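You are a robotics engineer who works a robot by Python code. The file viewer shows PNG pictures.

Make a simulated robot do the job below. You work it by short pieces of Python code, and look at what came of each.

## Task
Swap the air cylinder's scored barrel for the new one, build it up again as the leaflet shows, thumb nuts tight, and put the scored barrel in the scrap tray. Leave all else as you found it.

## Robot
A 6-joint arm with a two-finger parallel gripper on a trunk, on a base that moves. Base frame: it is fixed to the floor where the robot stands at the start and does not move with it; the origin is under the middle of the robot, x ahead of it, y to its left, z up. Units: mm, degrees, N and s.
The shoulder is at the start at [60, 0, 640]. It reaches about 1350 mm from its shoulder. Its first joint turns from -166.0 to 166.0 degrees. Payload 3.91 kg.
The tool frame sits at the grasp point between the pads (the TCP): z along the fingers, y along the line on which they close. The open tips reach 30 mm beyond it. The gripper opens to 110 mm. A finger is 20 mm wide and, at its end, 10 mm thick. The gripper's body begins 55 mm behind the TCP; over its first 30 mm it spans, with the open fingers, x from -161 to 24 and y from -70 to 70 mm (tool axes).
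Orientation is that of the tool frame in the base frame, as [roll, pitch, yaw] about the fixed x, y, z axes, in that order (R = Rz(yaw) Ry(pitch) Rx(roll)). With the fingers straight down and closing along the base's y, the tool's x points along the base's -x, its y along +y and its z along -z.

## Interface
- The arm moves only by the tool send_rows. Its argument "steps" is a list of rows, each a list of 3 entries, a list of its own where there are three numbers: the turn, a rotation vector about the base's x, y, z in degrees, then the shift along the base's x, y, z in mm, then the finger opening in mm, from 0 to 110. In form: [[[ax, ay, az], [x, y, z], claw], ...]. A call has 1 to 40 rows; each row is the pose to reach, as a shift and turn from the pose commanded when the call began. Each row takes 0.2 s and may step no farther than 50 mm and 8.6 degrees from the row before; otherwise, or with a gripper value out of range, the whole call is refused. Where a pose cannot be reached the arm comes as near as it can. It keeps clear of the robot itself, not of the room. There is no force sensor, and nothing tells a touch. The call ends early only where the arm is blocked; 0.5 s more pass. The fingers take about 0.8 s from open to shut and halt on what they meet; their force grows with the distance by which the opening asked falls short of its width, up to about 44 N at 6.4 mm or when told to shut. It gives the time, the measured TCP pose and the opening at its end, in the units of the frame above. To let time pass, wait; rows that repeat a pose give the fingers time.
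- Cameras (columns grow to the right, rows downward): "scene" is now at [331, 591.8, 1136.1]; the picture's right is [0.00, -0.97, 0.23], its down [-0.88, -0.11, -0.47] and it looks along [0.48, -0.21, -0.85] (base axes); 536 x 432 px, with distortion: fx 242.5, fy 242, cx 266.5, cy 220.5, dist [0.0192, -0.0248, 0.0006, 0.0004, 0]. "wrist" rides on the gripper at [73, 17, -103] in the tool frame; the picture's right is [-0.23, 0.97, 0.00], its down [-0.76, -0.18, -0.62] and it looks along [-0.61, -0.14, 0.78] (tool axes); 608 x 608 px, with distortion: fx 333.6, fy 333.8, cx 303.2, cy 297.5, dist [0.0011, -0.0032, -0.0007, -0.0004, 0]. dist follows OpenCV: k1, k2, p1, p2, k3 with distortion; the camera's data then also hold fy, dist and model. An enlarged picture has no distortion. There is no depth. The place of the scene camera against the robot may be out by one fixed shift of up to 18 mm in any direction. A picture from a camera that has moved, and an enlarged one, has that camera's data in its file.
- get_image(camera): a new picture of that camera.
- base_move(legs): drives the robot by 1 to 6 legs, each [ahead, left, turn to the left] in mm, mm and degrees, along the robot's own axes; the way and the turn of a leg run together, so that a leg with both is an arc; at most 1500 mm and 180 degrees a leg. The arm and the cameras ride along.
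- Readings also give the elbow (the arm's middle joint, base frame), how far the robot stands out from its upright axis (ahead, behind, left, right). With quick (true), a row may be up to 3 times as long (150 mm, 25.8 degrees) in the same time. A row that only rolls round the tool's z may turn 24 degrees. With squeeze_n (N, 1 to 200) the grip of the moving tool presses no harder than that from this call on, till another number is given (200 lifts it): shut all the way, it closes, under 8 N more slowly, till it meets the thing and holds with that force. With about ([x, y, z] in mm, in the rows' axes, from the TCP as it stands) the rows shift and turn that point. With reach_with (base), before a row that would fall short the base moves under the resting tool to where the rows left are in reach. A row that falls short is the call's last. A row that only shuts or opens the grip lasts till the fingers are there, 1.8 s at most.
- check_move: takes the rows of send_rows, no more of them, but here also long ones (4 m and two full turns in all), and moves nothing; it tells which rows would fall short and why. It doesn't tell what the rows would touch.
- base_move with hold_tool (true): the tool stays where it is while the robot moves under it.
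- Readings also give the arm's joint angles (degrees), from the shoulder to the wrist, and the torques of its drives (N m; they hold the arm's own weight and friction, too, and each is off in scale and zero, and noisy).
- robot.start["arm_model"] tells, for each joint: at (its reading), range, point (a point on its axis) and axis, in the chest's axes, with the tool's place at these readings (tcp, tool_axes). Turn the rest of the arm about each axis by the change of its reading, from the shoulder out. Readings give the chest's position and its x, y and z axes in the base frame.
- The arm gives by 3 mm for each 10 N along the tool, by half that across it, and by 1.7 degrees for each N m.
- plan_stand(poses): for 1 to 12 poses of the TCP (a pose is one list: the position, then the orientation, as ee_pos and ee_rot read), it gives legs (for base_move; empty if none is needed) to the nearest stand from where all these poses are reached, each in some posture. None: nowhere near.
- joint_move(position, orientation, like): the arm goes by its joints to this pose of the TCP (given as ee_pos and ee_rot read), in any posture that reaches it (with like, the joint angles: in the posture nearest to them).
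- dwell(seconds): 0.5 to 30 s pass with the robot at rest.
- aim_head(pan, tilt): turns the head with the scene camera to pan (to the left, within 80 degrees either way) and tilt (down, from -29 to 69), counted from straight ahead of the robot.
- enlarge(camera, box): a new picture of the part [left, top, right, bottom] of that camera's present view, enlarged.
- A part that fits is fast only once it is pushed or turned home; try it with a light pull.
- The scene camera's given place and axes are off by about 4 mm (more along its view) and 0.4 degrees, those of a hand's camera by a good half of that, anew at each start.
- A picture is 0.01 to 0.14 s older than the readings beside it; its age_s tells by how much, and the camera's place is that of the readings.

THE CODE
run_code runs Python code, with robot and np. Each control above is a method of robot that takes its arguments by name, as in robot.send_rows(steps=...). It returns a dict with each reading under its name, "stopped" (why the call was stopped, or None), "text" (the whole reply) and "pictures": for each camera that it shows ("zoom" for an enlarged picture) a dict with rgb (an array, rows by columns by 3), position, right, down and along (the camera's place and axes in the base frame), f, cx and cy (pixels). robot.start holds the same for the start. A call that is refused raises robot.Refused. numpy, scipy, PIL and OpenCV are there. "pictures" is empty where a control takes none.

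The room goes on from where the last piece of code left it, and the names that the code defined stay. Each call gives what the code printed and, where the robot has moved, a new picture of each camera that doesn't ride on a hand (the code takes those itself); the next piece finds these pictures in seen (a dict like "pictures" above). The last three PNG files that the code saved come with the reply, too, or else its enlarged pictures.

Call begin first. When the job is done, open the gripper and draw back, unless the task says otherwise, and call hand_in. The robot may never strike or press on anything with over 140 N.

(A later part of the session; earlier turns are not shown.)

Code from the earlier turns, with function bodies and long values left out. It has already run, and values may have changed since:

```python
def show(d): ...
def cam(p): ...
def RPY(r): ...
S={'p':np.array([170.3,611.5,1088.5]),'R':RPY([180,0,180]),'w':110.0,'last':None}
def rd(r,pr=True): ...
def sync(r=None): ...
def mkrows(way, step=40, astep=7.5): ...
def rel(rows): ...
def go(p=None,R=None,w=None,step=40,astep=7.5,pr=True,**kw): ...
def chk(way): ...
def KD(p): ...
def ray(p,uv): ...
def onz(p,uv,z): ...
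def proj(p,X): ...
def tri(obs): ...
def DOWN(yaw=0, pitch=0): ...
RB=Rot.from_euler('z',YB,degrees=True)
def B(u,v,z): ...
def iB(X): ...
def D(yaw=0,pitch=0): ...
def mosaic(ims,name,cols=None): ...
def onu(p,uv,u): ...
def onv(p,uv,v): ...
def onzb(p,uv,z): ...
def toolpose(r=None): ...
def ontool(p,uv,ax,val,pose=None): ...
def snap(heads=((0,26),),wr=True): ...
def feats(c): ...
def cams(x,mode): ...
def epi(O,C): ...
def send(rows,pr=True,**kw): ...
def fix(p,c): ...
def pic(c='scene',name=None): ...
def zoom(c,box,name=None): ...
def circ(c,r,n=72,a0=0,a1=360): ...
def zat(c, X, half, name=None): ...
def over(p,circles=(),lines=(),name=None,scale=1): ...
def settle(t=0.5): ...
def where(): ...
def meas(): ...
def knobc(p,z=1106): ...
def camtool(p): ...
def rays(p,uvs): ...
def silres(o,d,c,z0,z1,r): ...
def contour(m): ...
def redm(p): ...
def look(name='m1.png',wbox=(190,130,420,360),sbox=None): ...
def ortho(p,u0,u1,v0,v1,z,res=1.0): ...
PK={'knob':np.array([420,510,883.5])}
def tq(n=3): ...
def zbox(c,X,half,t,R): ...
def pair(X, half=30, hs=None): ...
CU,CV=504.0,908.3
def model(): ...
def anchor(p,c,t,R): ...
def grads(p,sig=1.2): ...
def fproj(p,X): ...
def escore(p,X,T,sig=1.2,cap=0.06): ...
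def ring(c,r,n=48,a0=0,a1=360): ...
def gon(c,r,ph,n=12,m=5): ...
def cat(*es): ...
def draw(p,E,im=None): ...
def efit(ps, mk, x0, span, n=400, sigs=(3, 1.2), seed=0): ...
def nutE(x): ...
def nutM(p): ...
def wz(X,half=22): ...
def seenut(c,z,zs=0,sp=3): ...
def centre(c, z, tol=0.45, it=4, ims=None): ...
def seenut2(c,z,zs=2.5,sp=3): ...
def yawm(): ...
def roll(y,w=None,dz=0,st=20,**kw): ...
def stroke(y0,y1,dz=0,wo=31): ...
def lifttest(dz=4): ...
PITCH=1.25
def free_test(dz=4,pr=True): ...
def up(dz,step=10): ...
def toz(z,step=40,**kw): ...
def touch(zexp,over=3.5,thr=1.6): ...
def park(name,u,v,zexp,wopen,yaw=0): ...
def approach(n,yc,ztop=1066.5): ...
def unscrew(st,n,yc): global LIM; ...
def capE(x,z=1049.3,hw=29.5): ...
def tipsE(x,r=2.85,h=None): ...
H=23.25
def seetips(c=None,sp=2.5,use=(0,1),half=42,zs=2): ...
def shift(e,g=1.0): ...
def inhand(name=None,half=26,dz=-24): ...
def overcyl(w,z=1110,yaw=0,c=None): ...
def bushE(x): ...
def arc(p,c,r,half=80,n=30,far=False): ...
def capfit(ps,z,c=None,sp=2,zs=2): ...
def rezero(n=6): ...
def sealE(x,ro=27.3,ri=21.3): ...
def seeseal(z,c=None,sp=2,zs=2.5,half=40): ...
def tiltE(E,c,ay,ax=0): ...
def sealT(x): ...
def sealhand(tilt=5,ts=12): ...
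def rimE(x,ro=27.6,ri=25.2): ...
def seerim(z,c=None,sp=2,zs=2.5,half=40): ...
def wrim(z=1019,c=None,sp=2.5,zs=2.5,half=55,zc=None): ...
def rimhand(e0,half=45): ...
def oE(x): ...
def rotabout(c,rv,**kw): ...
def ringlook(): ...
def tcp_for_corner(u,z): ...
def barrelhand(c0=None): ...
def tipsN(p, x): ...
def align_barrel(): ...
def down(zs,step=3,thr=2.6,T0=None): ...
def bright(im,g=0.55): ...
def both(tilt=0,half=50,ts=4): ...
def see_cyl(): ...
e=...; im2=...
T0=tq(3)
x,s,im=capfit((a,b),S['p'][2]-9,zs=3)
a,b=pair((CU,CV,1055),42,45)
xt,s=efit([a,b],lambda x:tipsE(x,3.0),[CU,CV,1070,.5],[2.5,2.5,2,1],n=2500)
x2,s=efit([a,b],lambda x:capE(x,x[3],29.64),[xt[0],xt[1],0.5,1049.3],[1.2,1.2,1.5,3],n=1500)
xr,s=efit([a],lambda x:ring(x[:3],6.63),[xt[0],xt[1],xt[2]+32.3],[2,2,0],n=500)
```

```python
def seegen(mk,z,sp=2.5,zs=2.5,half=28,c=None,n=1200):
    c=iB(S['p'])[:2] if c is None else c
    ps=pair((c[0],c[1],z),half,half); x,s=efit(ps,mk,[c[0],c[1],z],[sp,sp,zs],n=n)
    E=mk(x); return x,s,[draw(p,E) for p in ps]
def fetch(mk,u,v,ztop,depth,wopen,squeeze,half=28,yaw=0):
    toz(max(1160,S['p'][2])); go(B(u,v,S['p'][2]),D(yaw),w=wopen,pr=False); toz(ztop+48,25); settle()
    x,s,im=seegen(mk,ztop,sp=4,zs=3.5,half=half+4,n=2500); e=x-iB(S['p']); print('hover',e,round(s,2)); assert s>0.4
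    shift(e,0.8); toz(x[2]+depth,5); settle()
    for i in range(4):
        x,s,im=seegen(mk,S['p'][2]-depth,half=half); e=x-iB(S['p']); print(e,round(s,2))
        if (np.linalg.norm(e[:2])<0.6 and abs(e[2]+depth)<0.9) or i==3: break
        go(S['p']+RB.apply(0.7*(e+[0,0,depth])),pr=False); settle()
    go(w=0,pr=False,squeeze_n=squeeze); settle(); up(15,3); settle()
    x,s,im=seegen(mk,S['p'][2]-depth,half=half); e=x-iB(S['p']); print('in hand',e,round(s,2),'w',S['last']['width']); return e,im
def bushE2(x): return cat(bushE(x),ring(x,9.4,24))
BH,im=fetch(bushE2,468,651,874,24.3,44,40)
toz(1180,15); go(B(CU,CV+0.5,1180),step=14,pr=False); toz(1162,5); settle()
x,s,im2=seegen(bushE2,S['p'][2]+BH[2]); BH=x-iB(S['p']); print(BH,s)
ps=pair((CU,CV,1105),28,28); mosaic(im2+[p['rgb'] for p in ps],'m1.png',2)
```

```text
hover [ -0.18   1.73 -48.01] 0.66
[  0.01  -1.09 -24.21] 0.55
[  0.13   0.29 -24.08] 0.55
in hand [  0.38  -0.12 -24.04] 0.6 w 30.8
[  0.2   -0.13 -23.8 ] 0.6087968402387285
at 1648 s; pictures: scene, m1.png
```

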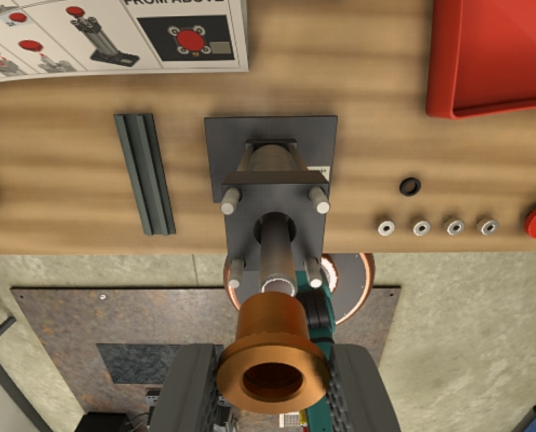

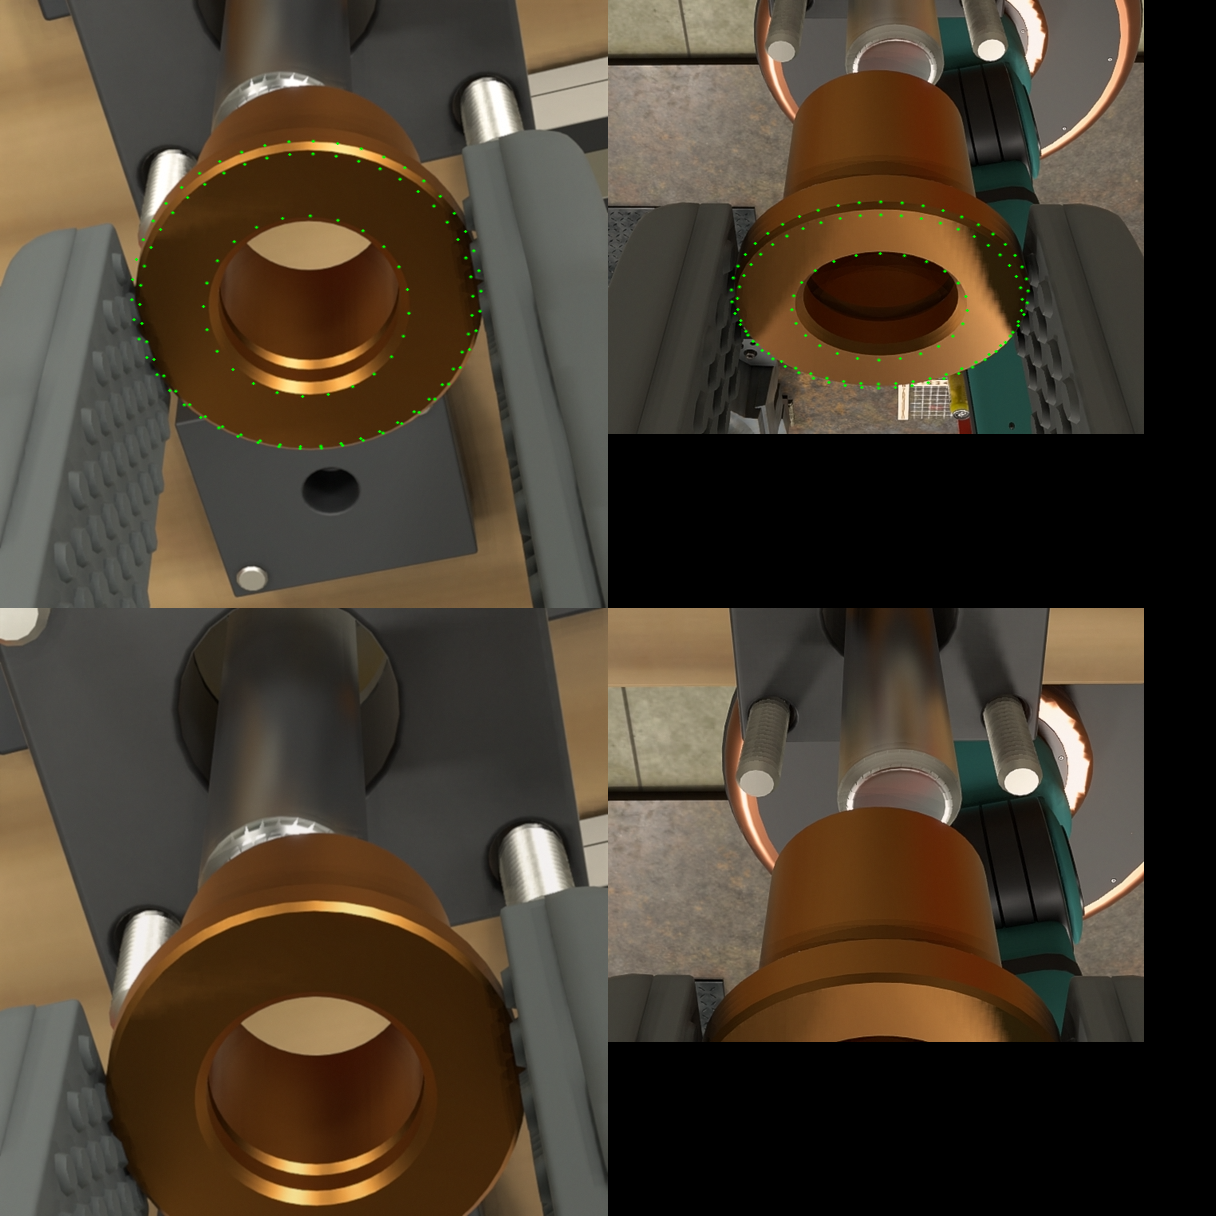

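```python
RODOFF=np.array([-0.3,-0.5])
def see_axis(half=42):
    c=iB(S['p']); ps=pair((CU,CV,1066),half,half+3)
    mk=lambda x:[tipsN(ps[0],x),tipsE(x,3.0) if c[2]>1135 else tipsN(ps[1],x)]
    x,s=efit(ps,mk,[c[0],c[1],1070.5,.5],[3,3,2.5,0],n=2500)
    return x,s,[draw(p,E) for p,E in zip(ps,mk(x))]
def align_rod(part,tol=0.4,it=5):
    for i in range(it):
        x,s,im=see_axis(); e=x[:2]+RODOFF-iB(S['p'])[:2]-part[:2]; print(round(S['p'][2],1),'axis',x,round(s,2),'err',e); assert s>0.5
        if np.linalg.norm(e)<tol or i==it-1: break
        shift(e,0.7)
    return x,im
toz(1156,3); settle(); x,im=align_rod(BH); dz=x[2]-1070
T0=tq(3)
ok=down(np.array([1152,1150,1148,1146,1143,1136,1120,1104,1099,1097,1095,1093,1090,1085,1081])+dz,step=2,thr=3,T0=T0)
x,s,im2=seegen(bushE2,S['p'][2]+BH[2]); print(x-iB(S['p']),s); mosaic(im+im2,'m1.png',2)
```

```text
1156.0 axis [ 504.17  908.17 1069.49    0.5 ] 0.98 err [-0.33 -1.01]
1156.0 axis [ 503.94  907.47 1069.5     0.5 ] 0.98 err [-0.33 -1.  ]
1156.0 axis [ 504.49  908.44 1069.69    0.5 ] 0.97 err [0.45 0.67]
1156.0 axis [ 503.74  908.46 1069.98    0.5 ] 0.98 err [-0.61  0.23]
1156.0 axis [ 504.18  908.19 1069.29    0.5 ] 0.98 err [ 0.26 -0.2 ]
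1151.3 [ 503.97  908.38 1152.  ] [ 0.94 -0.19  0.72 -0.66 -0.   -0.12  0.06]
1149.3 [ 505.59  908.9  1148.5 ] [ 0.81 -0.37 -0.1  -0.73  0.04 -0.1   0.14]
1147.3 [ 504.64  908.55 1147.9 ] [-0.16 -0.14  0.8   0.29  0.17 -0.02  0.19]
1145.3 [ 504.74  908.17 1145.9 ] [ 1.1   0.57  0.36 -1.4  -0.02 -0.01  0.05]
1142.3 [ 505.03  908.24 1142.5 ] [-0.07  1.    0.2  -0.4   0.1  -0.02  0.13]
1135.3 [ 503.19  909.01 1134.3 ] [ 0.87  1.14  1.3   0.09  0.   -0.02  0.09]
1119.3 [ 503.36  907.51 1120.4 ] [0.67 1.18 0.74 0.18 0.05 0.11 0.1 ]
1103.3 [ 504.13  908.94 1103.4 ] [ 0.67  0.16  0.31 -0.99 -0.01  0.12  0.09]
1098.3 [ 504.33  907.34 1098.1 ] [ 0.18  0.9   0.76 -0.52 -0.07  0.11  0.08]
1096.3 [ 504.28  907.95 1095.3 ] [ 0.28  0.35  0.64 -0.59 -0.07  0.06  0.11]
1094.3 [ 504.8   905.91 1092.8 ] [ 0.36  0.97  0.2  -1.14 -0.1   0.05  0.02]
1092.3 [ 505.21  907.15 1091.5 ] [ 2.7   1.23 -0.12 -0.09 -0.42  0.09  0.11]
1089.3 [ 504.19  907.1  1088.1 ] [ 2.    0.1   1.18  0.41 -0.55  0.2   0.11]
1084.3 [ 503.24  907.17 1084.3 ] [ 1.29  1.2   1.32 -0.59 -0.51  0.14  0.06]
1080.3 [ 504.4   907.46 1081.  ] [ 0.61  1.17  0.3  -1.75 -0.   -0.06  0.1 ]
[  0.38  -0.06 -23.78] 0.5016244842565913
at 1685 s; pictures: scene, m1.png
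```

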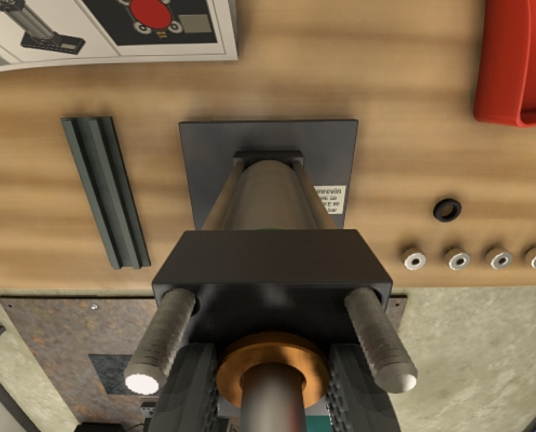

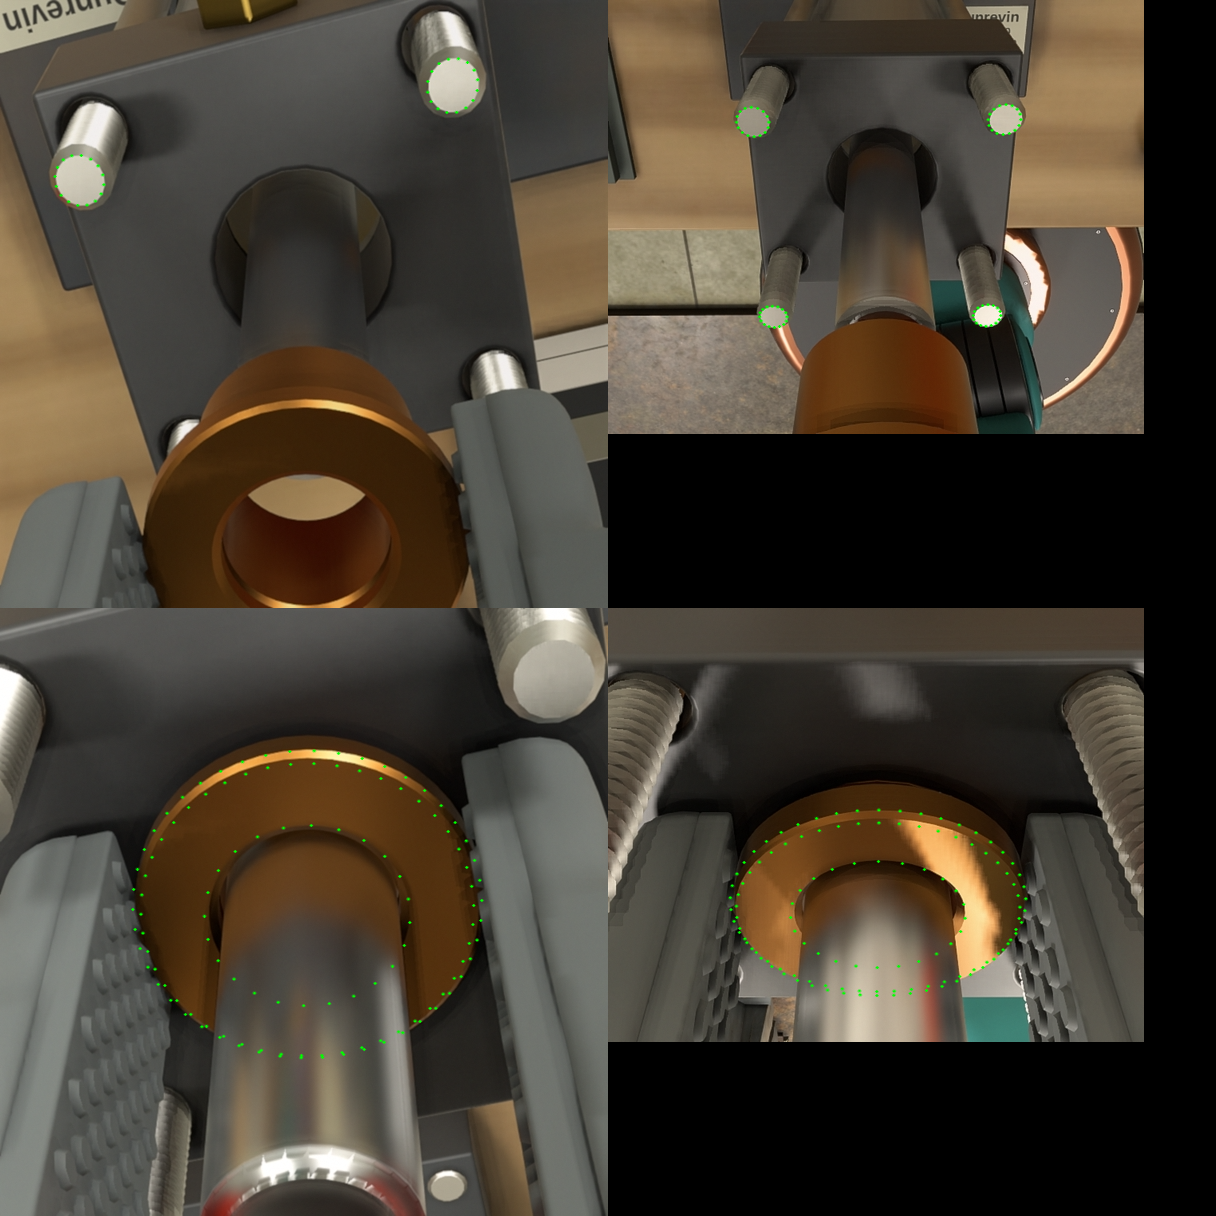

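```python
down([1079,1078],step=2,thr=2,T0=T0)
up(0.8); go(w=35,pr=False,squeeze_n=200); go(w=40,pr=False); toz(1090,4); go(w=22,pr=False); T0=tq(2)
down([1085,1083,1081.5,1080,1078.5,1077],step=2,thr=6,T0=T0)
toz(1092,4); go(w=44,pr=False); toz(1110,8); settle()
a,b=pair((CU,CV,1055),42,45)
xt,s=efit([a,b],lambda x:tipsE(x,3.0),[CU,CV,1070,.5],[2.5,2.5,2,1],n=2500); print('tips',xt,s)
x4,s=efit([a,b],bushE2,[xt[0],xt[1],1053],[1.2,1.2,3],n=1000); print('bush',x4-xt[:3],s)
xr,s=efit([a],lambda x:ring(x[:3],6.63),[xt[0],xt[1],xt[2]+32.3],[2,2,0],n=500); print('rod',xr-xt[:3],s); RODOFF=(xr-xt[:3])[:2]
mosaic([draw(p,bushE2(x4)) for p in (a,b)],'m1.png')
```

```text
1079 [ 502.68  908.16 1078.6 ] [1.18 1.76 1.36 0.87 0.   0.35 0.12]
1078 [ 502.68  908.16 1078.6 ] [ 0.92  1.38  0.32 -0.18 -0.27  0.28  0.05]
1085 [ 504.67  908.04 1084.9 ] [ 0.32  0.64  0.61  0.05  0.04 -0.1  -0.04]
1083 [ 504.21  908.65 1083.6 ] [-0.1   1.96 -0.55  1.93 -0.05 -0.    0.11]
1081.5 [ 504.14  908.53 1083.4 ] [ 1.98  3.65  0.06  3.45 -0.33  0.07  0.07]
1080 [ 504.14  908.53 1083.4 ] [ 1.3   6.14 -1.03  6.76 -0.43  0.21  0.1 ]
resistance
tips [ 504.76  910.   1070.96    0.57] 0.791325812466916
bush [ -0.56  -0.95 -16.2 ] 0.6235334012084809
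rod [-0.35 -0.5  32.3 ] 0.7813308426870074
at 1701 s; pictures: scene, m1.png
```

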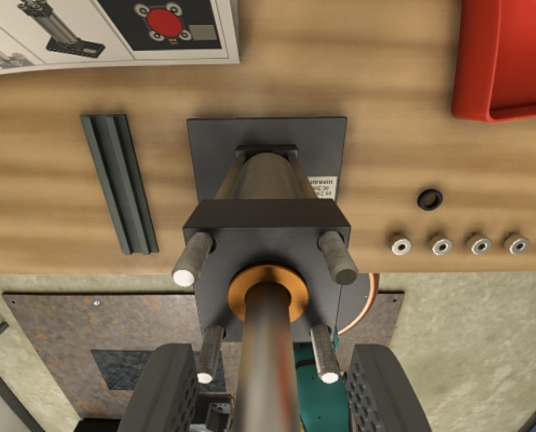

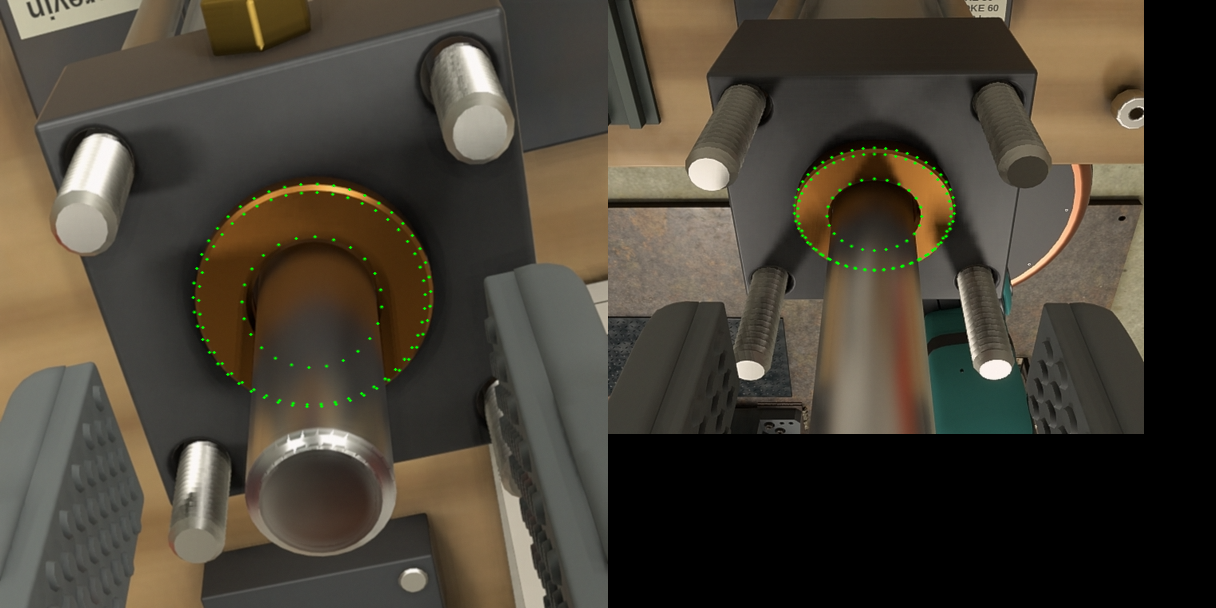

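```python
def wipE(x): return cat(ring(x,11.5),ring(x,9.4),ring((x[0],x[1],x[2]-1.4),12.9))
WHd,im=fetch(wipE,468,716.5,859,22.5,38,25,half=24)
toz(1160,15); go(B(CU,CV+0.3,1160),step=14,pr=False); toz(1139,5); settle()
x,s,im2=seegen(wipE,S['p'][2]+WHd[2],half=24); WHd=x-iB(S['p']); print(WHd,s)
x,im3=align_rod(WHd); dz=x[2]-1070
mosaic(im2+im3,'m1.png',2)
```

```text
hover [ -2.12  -1.48 -49.41] 0.68
[  1.05  -0.37 -20.75] 0.57
[  1.2   -0.21 -21.71] 0.57
[  0.3   -0.09 -22.64] 0.58
in hand [  0.34   0.01 -21.24] 0.6 w 25.1
[  0.37   0.01 -21.26] 0.6253945316718375
1139.0 axis [ 505.67  908.71 1071.04    0.5 ] 0.96 err [ 0.95 -0.41]
1139.0 axis [ 505.15  907.74 1070.55    0.5 ] 0.97 err [-0.24 -1.09]
1139.0 axis [ 505.36  908.58 1070.05    0.5 ] 0.97 err [0.14 0.51]
1139.0 axis [ 504.52  908.86 1069.85    0.5 ] 0.97 err [-0.79  0.43]
1139.0 axis [ 504.87  908.71 1069.99    0.5 ] 0.97 err [ 0.1  -0.02]
at 1731 s; pictures: scene, m1.png
```

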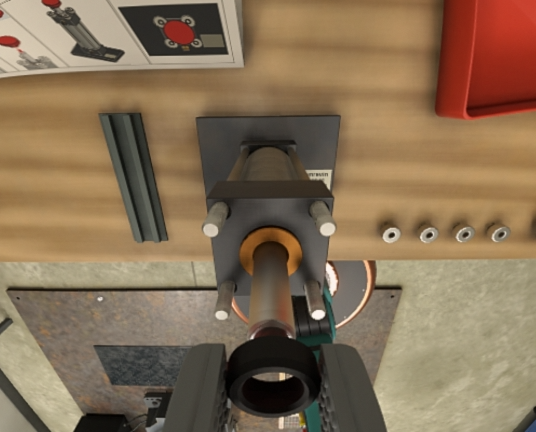

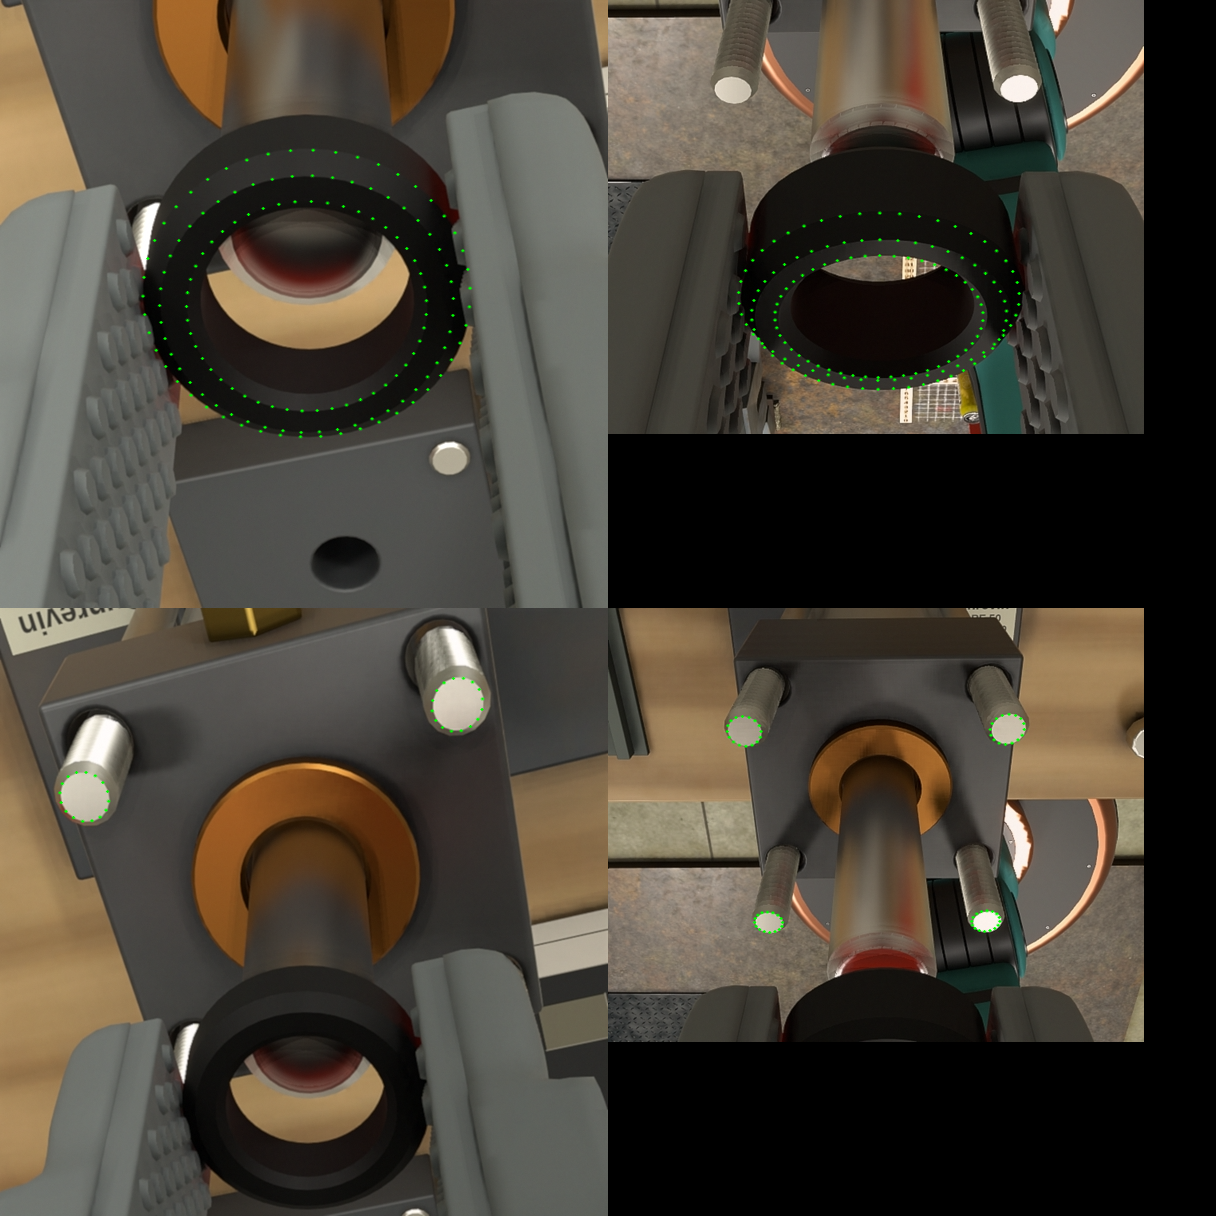

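```python
T0=tq(3)
ok=down([1135,1133,1131,1129,1126,1118,1104,1092,1088,1086],step=2,thr=3,T0=T0)
if ok:
    down([1084.5,1083,1081.5,1080,1078.5],step=2,thr=5.5,T0=T0)
    up(2.5); go(w=30,pr=False,squeeze_n=200); go(w=38,pr=False); toz(1110,8); settle()
a,b=pair((CU,CV,1055),42,45)
xt,s=efit([a,b],lambda x:tipsE(x,3.0),[CU,CV,1070,.5],[2.5,2.5,2,1],n=2500); print('tips',xt,s)
x4,s=efit([a,b],lambda x:cat(ring(x,11.5),ring(x,9.4)),[xt[0],xt[1],1063],[1.2,1.2,3],n=1000); print('wiper',x4-xt[:3],s,'(was -7.0)')
mosaic([draw(p,wipE(x4)) for p in (a,b)],'m1.png')
```

```text
1135 [ 503.78  907.1  1135.7 ] [-0.21 -0.15  0.49 -0.14  0.02 -0.02  0.03]
1133 [ 505.54  907.44 1134.3 ] [ 0.11 -0.31  0.26  0.11  0.03 -0.07 -0.1 ]
1131 [ 504.72  907.44 1131.5 ] [ 0.37 -0.03  0.16 -0.43  0.02 -0.   -0.11]
1129 [ 505.4   906.37 1127.1 ] [ 0.57  0.97 -0.07  0.87 -0.14 -0.04 -0.08]
1126 [ 505.67  907.78 1126.4 ] [ 0.89  0.25  1.13 -0.6  -0.02 -0.01  0.06]
1118 [ 505.13  907.85 1115.3 ] [ 0.34  0.74 -0.11 -1.11 -0.03 -0.08 -0.03]
1104 [ 504.65  908.14 1104.9 ] [ 0.48 -0.32  0.17 -0.89 -0.03  0.04 -0.09]
1092 [ 503.51  907.75 1091.9 ] [ 1.2   0.99  0.24 -0.24 -0.05 -0.02 -0.09]
1088 [ 504.02  906.54 1087.8 ] [-0.06  0.6   0.91 -0.57  0.04  0.07 -0.08]
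1086 [ 504.28  907.53 1086.3 ] [ 0.29  1.15  0.46 -1.52 -0.14 -0.01 -0.01]
1084.5 [ 506.66  908.75 1085.9 ] [ 0.1   1.11  0.44 -1.65 -0.02 -0.23 -0.09]
1083 [ 505.06  907.32 1084.4 ] [ 0.19  2.05  0.45  0.3   0.11 -0.06 -0.05]
1081.5 [ 505.01  907.1  1084.3 ] [ 1.39  3.85 -0.35  2.35 -0.22  0.06 -0.02]
1080 [ 505.33  907.49 1084.  ] [ 1.16  4.75  0.22  5.77 -0.34  0.73 -0.03]
resistance
tips [ 504.15  908.88 1070.2     0.52] 0.7731916915280896
wiper [ 0.13 -0.43 -6.99] 0.5892157621834729 (was -7.0)
at 1761 s; pictures: scene, m1.png
```

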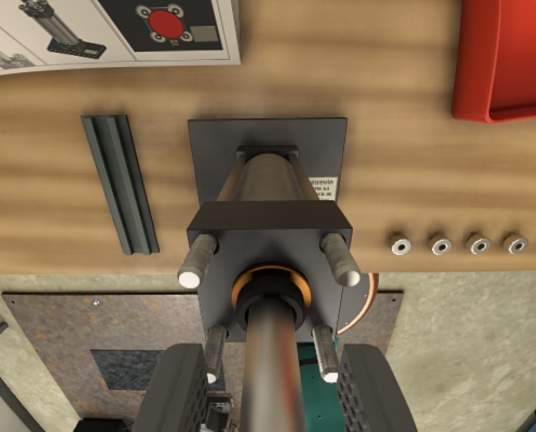

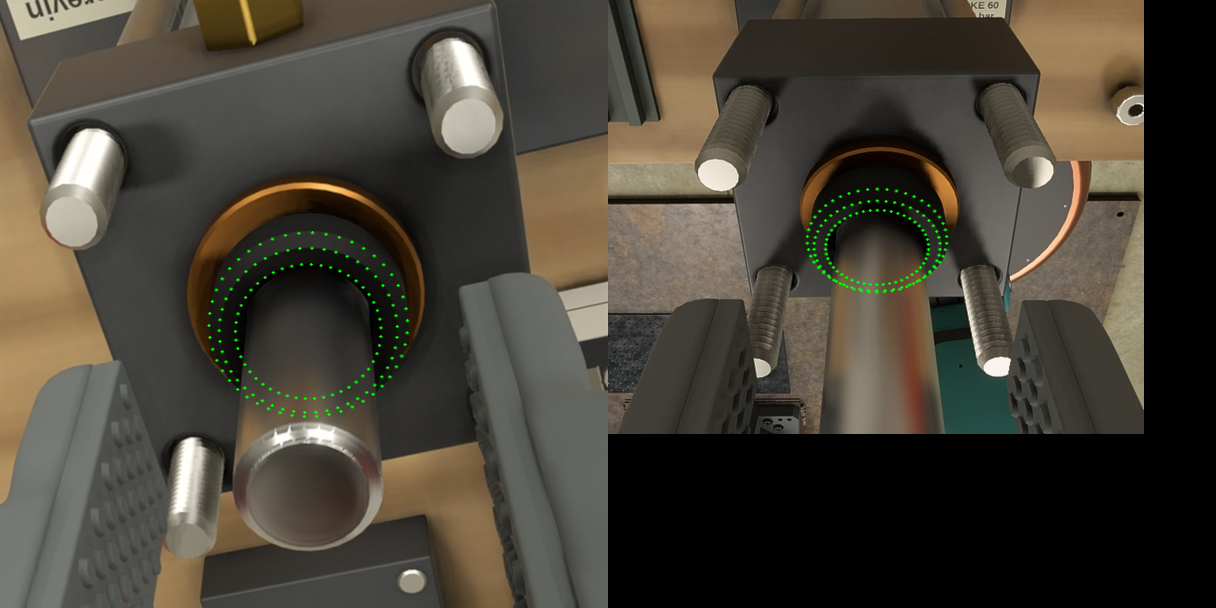

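```python
NUT={'FR':np.array([CU+.5-H,CV-H]),'FL':np.array([CU+.3-H,CV+H]),'BR':np.array([CU+.7+H,CV-H]),'BL':np.array([CU+.3+H,CV+H+.3])}
def fetchnut(n):
    u,v,_=PK[n]; toz(max(1160,S['p'][2])); go(B(u,v+1.3,1160),D(0),w=35,pr=False); toz(915,25); settle()
    x,s,im=seenut2(iB(S['p'])[:2],867,zs=3.5,sp=4); e=x[:3]-iB(S['p']); print('hover',e,round(s,2)); assert s>0.45
    shift(e,0.8); toz(x[2]+19.5,5); settle()
    for i in range(4):
        x,s,im=seenut2(iB(S['p'])[:2],S['p'][2]-19.5,zs=2.5,sp=2.5); e=x[:3]-iB(S['p']); print(e,round(s,2))
        if (np.linalg.norm(e[:2])<0.6 and abs(e[2]+19.5)<1.2) or i==3: break
        go(S['p']+RB.apply(0.65*(e+[0,0,19.5])),pr=False); settle()
    go(w=0,pr=False,squeeze_n=200); settle(); up(12,3); toz(1160,18)
def nuthand(z0=-19.5):
    x,s,im=seenut2(iB(S['p'])[:2],S['p'][2]+z0,zs=2.5,sp=2); e=x[:3]-iB(S['p']); print('in hand',e,round(s,2),'w',S['last']['width']); return e,im
def seetip(c,sp=3):
    ps=pair((c[0],c[1],1072),16,16); mk=lambda x:[cat(ring(x,3.0,24),arc(p,(x[0],x[1],x[2]-1.0),4.0,80,12)) for p in ps]
    x,s=efit(ps,mk,[c[0],c[1],1070.3],[sp,sp,2.5],n=2500); return x,s,[draw(p,E) for p,E in zip(ps,mk(x))]
def overrod(n,yaw):
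    go(B(*NUT[n],1160),D(yaw),step=16,pr=False); toz(1128,6); settle(); NH,im0=nuthand()
    for i in range(5):
        x,s,im=seetip(iB(S['p'])[:2]); e=x[:2]-iB(S['p'])[:2]-NH[:2]; print('tip',x,round(s,2),'err',e)
        if s<0.5: print('poor'); break
        if np.linalg.norm(e)<0.5 or i==4: break
        shift(e,0.65)
    return NH,x,im0+im
fetchnut('BR'); NH,xt,ims=overrod('BR',-6); mosaic(ims,'m1.png',2)
```

```text
hover [  0.18   2.17 -47.55] 0.72
[ -0.55  -1.13 -19.55] 0.66
[  0.58  -1.05 -19.52] 0.67
[ -0.32   0.03 -19.53] 0.66
in hand [ -0.18  -0.02 -19.49] 0.62 w 22.0
tip [ 528.21  885.54 1069.88] 0.6 err [0.44 0.51]
tip [ 527.5   885.08 1071.14] 0.61 err [-0.55 -0.28]
tip [ 528.14  885.4  1071.35] 0.6 err [0.44 0.22]
at 1785 s; pictures: scene, m1.png
```

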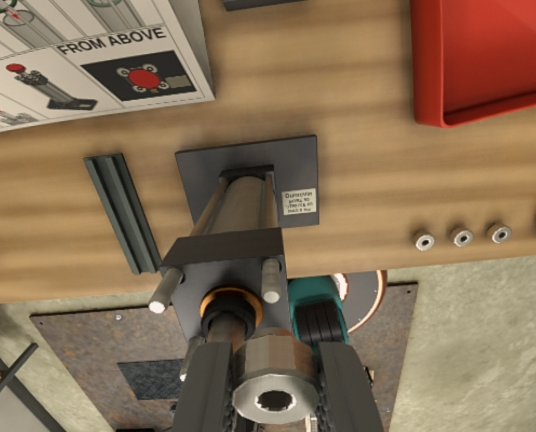

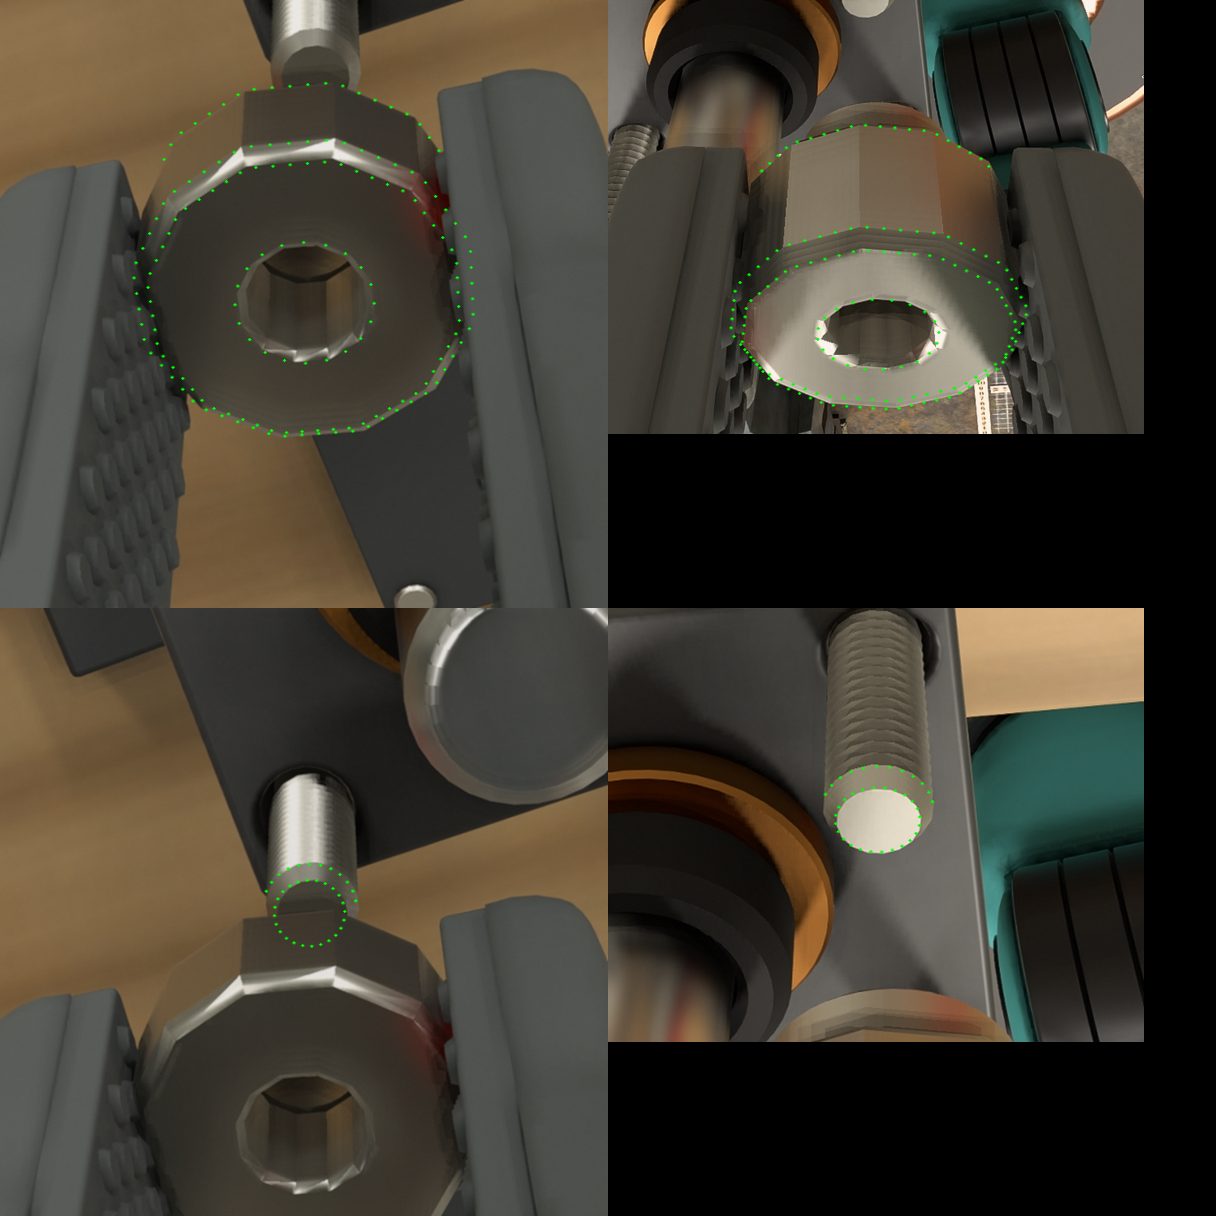

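```python
dz=xt[2]-1070; T0=tq(3)
ok=down(np.array([1112,1108,1106,1104,1102,1098,1094,1092.5,1091,1089.5,1088,1086.5])+dz,step=2,thr=2.2,T0=T0)
NH,im=nuthand(); print(S['p'][2]+NH[2]-dz); mosaic(im,'m1.png')
```

```text
1113.4 [ 529.18  885.78 1112.3 ] [ 0.02  0.75  0.68 -0.7  -0.06 -0.04 -0.09]
1109.4 [ 528.36  885.36 1109.  ] [ 0.29  0.91 -0.16 -0.18  0.03  0.02 -0.17]
1107.4 [ 528.89  885.29 1106.1 ] [-0.08  0.32  0.14 -0.14 -0.04 -0.06 -0.09]
1105.4 [ 529.35  886.34 1105.2 ] [ 1.05  0.29  0.26  0.39 -0.07 -0.05 -0.02]
1103.4 [ 529.16  885.05 1103.4 ] [ 0.29  0.96 -0.15  0.2  -0.07 -0.06 -0.06]
1099.4 [ 528.48  886.53 1098.4 ] [ 0.84  1.13 -0.2   0.11 -0.15 -0.03 -0.13]
1095.4 [ 528.09  885.6  1094.2 ] [-0.12  0.52 -0.67 -0.4   0.04  0.03 -0.08]
1093.9 [ 528.89  884.88 1093.5 ] [ 0.48  0.31  0.26  0.03 -0.04 -0.   -0.12]
1092.4 [ 527.87  884.83 1092.2 ] [ 0.89  0.7   0.25 -0.43 -0.09 -0.09 -0.07]
1090.9 [ 527.92  885.46 1090.6 ] [ 0.63  3.2  -0.14  1.34 -0.15 -0.74 -0.15]
1089.4 [ 527.92  885.46 1090.6 ] [ 1.45  4.18 -0.4   5.36 -0.36  0.13 -0.17]
resistance
in hand [ -0.15   0.01 -19.67] 0.61 w 22.0
1068.3267385678105
at 1805 s; pictures: scene, m1.png
```

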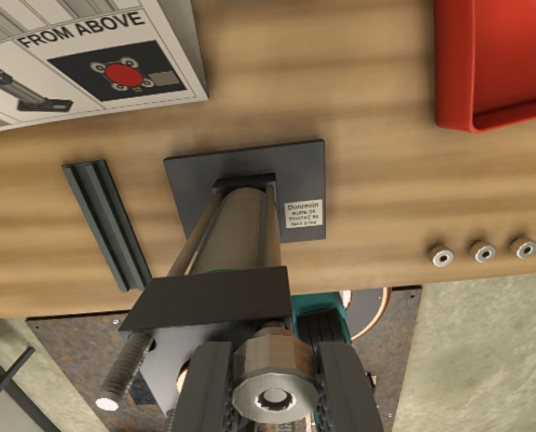

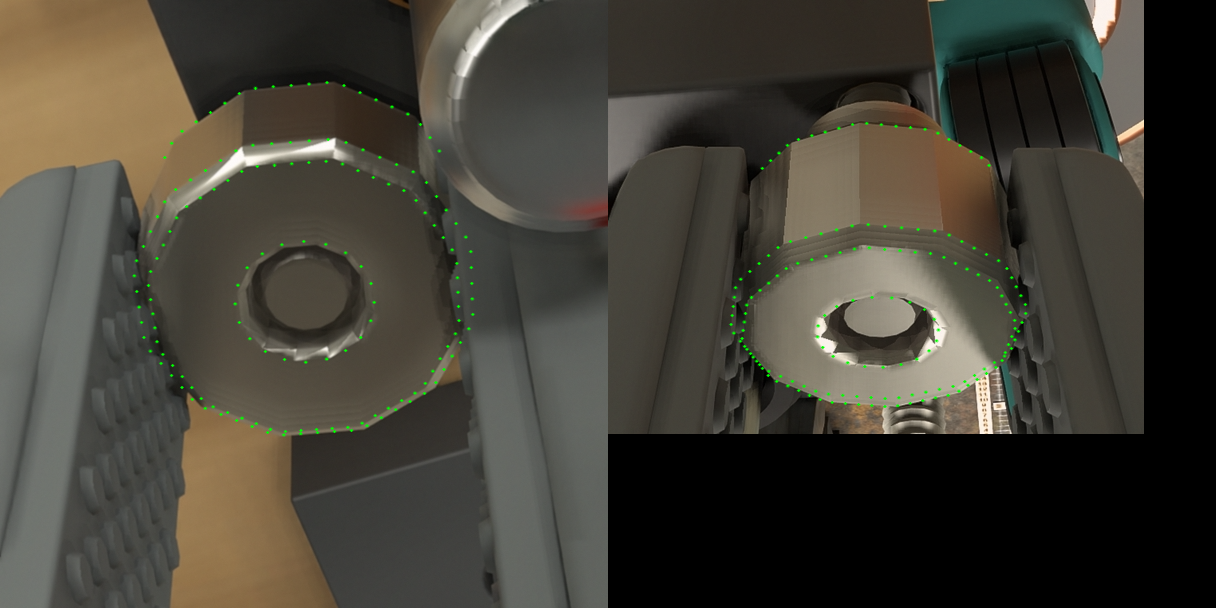

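```python
up(1.0); roll(-84,st=12); print(tq(2)-T0,yawm())
go(w=31,pr=False); up(1.5); roll(-6); go(w=0,pr=False); up(-1.2); roll(-84,st=14); print(tq(2)-T0,yawm()); up(1.0)
f=free_test(); print('free' if f else 'held')
if not f:
    go(w=31,pr=False); roll(-6); settle(); x,s,im=seenut2(iB(S['p'])[:2],1072,zs=2.5,sp=2); print(x-np.r_[iB(S['p'])[:2],0,0],s); mosaic(im,'m1.png')
```

```text
[-0.26  2.51 -1.16  1.47 -0.01 -0.01  0.01] -84.3
[-0.21  2.97  0.24  2.38 -0.04 -0.14 -0.07] -84.00000000000001
   lift dT -5.3 dz 0.0 
held
[   0.29   -0.15 1071.25   25.39] 0.6674341310898264
at 1820 s; pictures: scene, m1.png
```

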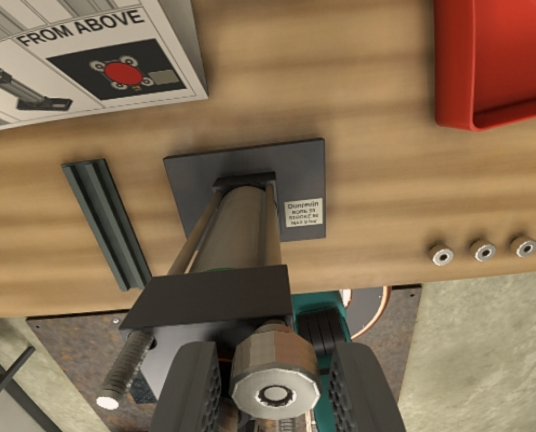

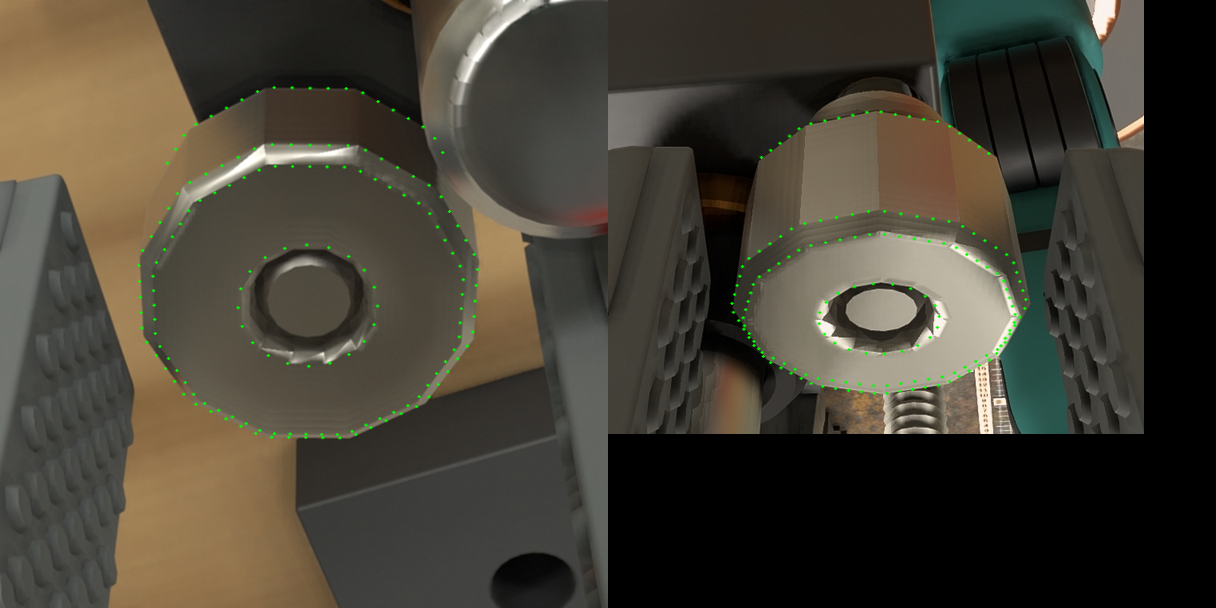

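```python
def screw(st,n,yc,slow=1200,lim=0.5):
    global LIM
    h=39
    for i in range(n):
        roll(yc+h)
        if i%3==0:
            # measure at the end of the stroke nearest yaw 0 only when that is the start; else wrist+head as they are
            settle(); c=iB(S['p'])
            x,s,LIM=seenut2(c[:2],st['z'],zs=2,sp=2); e=x[:2]-c[:2]
            print('turned',st['turned'],'off',e,'top',round(x[2],1),'ph',round(x[3]%30,1),'s',round(s,2),'t',S['last']['time'])
            if s<0.42 or np.linalg.norm(e)>2.6: print('CHECK'); return 'check'
            st['z']=0.5*(st['z']+x[2]); e=0.6*e*(np.linalg.norm(e)>0.7)
            go(B(c[0]+e[0],c[1]+e[1],st['z']+19.2),pr=False)
        else: go(S['p']-[0,0,2*h/360*PITCH],pr=False)
        go(w=0,pr=False); w=S['last']['width']
        if not 21<w<25: print('width',w); return 'check'
        if st['turned']<slow:
            roll(yc-h,st=17); st['turned']+=2*h
            if S['last']['joint torques'][6]>0.45: print('torque',S['last']['joint torques'][6],yawm()); slow=0
        else:
            log=[]
            for y in np.linspace(yc+h,yc-h,11)[1:]:
                roll(y); T=tq(2); st['turned']+=7.8; log.append(f"{T[6]:.2f}/{yawm()-y:.1f}/{S['last']['width']}")
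                if T[6]>lim:
                    print('  ',' '.join(log)); st['y']=y; return 'tight'
            print('  ',round(st['turned']),' '.join(log))
        st['z']-=2*h/360*PITCH
        go(w=31,pr=False)
    return 'more'
SC={'BR':dict(turned=156,z=1071.2)}
res=screw(SC['BR'],18,-45); print(res,SC)
x,s,im=seenut2(iB(S['p'])[:2],1067,zs=2.5,sp=2); print(x,s); mosaic(im,'m1.png')
```

```text
turned 156 off [ 0.32 -0.14] top 1071.2 ph 25.5 s 0.67 t 1820.9
turned 390 off [0.51 0.7 ] top 1070.5 ph 8.1 s 0.65 t 1835.6
turned 624 off [-1.38  0.65] top 1069.1 ph 23.5 s 0.66 t 1850.0
turned 858 off [ 0.8  -0.93] top 1068.3 ph 28.9 s 0.68 t 1864.5
turned 1092 off [-0.11  0.28] top 1067.8 ph 11.5 s 0.65 t 1880.2
   1326 0.11/0.0/23.4 0.12/-0.0/23.4 0.15/0.1/23.4 0.04/-0.0/23.4 0.15/0.0/23.3 0.12/-0.1/22.5 0.08/-0.1/22.4 0.11/0.0/22.4 0.24/0.1/22.4 0.11/0.1/22.4
turned 1325.9999999999995 off [ 0.3  -0.13] top 1067.8 ph 28.0 s 0.67 t 1911.3
   1404 0.09/-0.1/23.2 0.07/0.0/23.2 0.11/-0.1/23.2 0.14/-0.1/23.2 0.22/-0.1/23.1 0.10/0.0/23.1 0.20/-0.1/23.1 0.07/0.0/23.1 0.01/0.1/23.1 0.14/-0.0/23.1
   1482 0.15/0.0/23.9 0.18/0.0/23.9 0.24/-0.1/23.9 0.10/-0.1/23.9 0.15/0.2/23.9 0.16/0.1/23.9 0.08/0.0/23.9 0.17/0.1/23.9 0.12/0.1/23.9 0.07/0.0/23.9
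   1560 0.10/0.2/22.2 0.14/0.3/22.1 0.23/0.2/22.1 0.09/-0.0/22.1 0.13/0.2/22.1 0.12/0.0/22.1 0.30/0.2/22.1 0.12/0.4/22.1 0.21/0.0/22.1 0.21/0.2/22.1
more {'BR': {'turned': 1559.9999999999982, 'z': np.float64(1066.5262177616994)}}
[ 527.71  886.08 1067.85   14.46] 0.6015802544961522
at 1973 s; pictures: scene, m1.png
```

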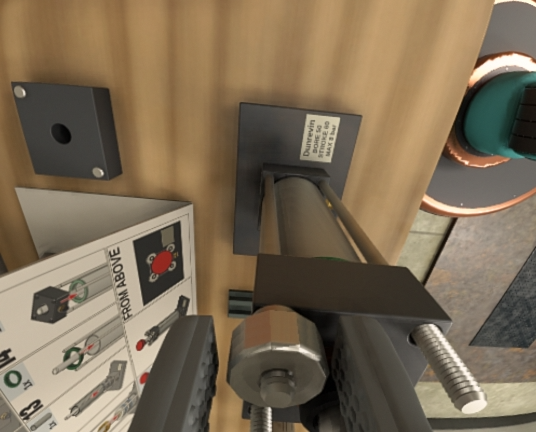

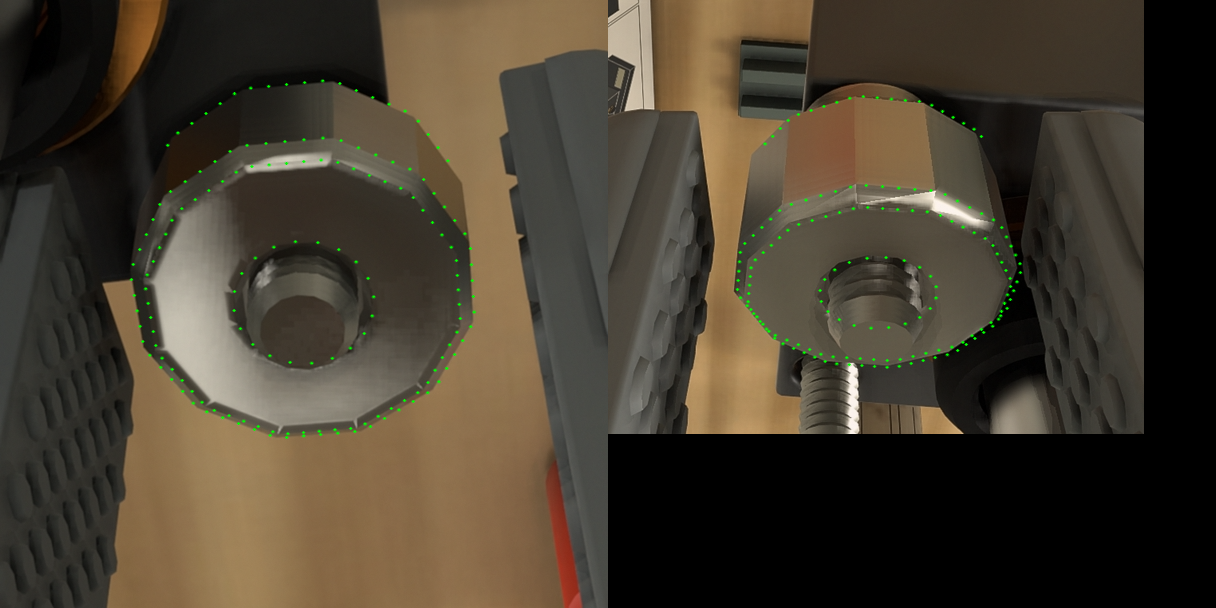

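```python
SC['BR']['z']=1067
res=screw(SC['BR'],3,-45); print(res,SC)
x,s,im=seenut2(iB(S['p'])[:2],1067,zs=2.5,sp=2); print(x,s); mosaic(im,'m1.png')
```

```text
turned 1559.9999999999982 off [-0.78 -0.8 ] top 1066.9 ph 13.7 s 0.64 t 1974.5
   1638 0.15/0.1/23.4 0.19/0.2/23.4 0.15/0.2/23.4 0.24/-0.0/23.4 0.31/0.0/23.4 0.19/0.4/23.4 0.48/0.5/23.6 0.36/0.3/23.6 0.10/-0.0/23.3 0.07/-0.2/22.6
   0.59/0.5/23.4
tight {'BR': {'turned': 1645.7999999999977, 'z': np.float64(1066.6956188475253), 'y': np.float64(-13.8)}}
[ 527.79  885.02 1067.32   22.14] 0.6073330980870973
at 2003 s; pictures: scene, m1.png
```

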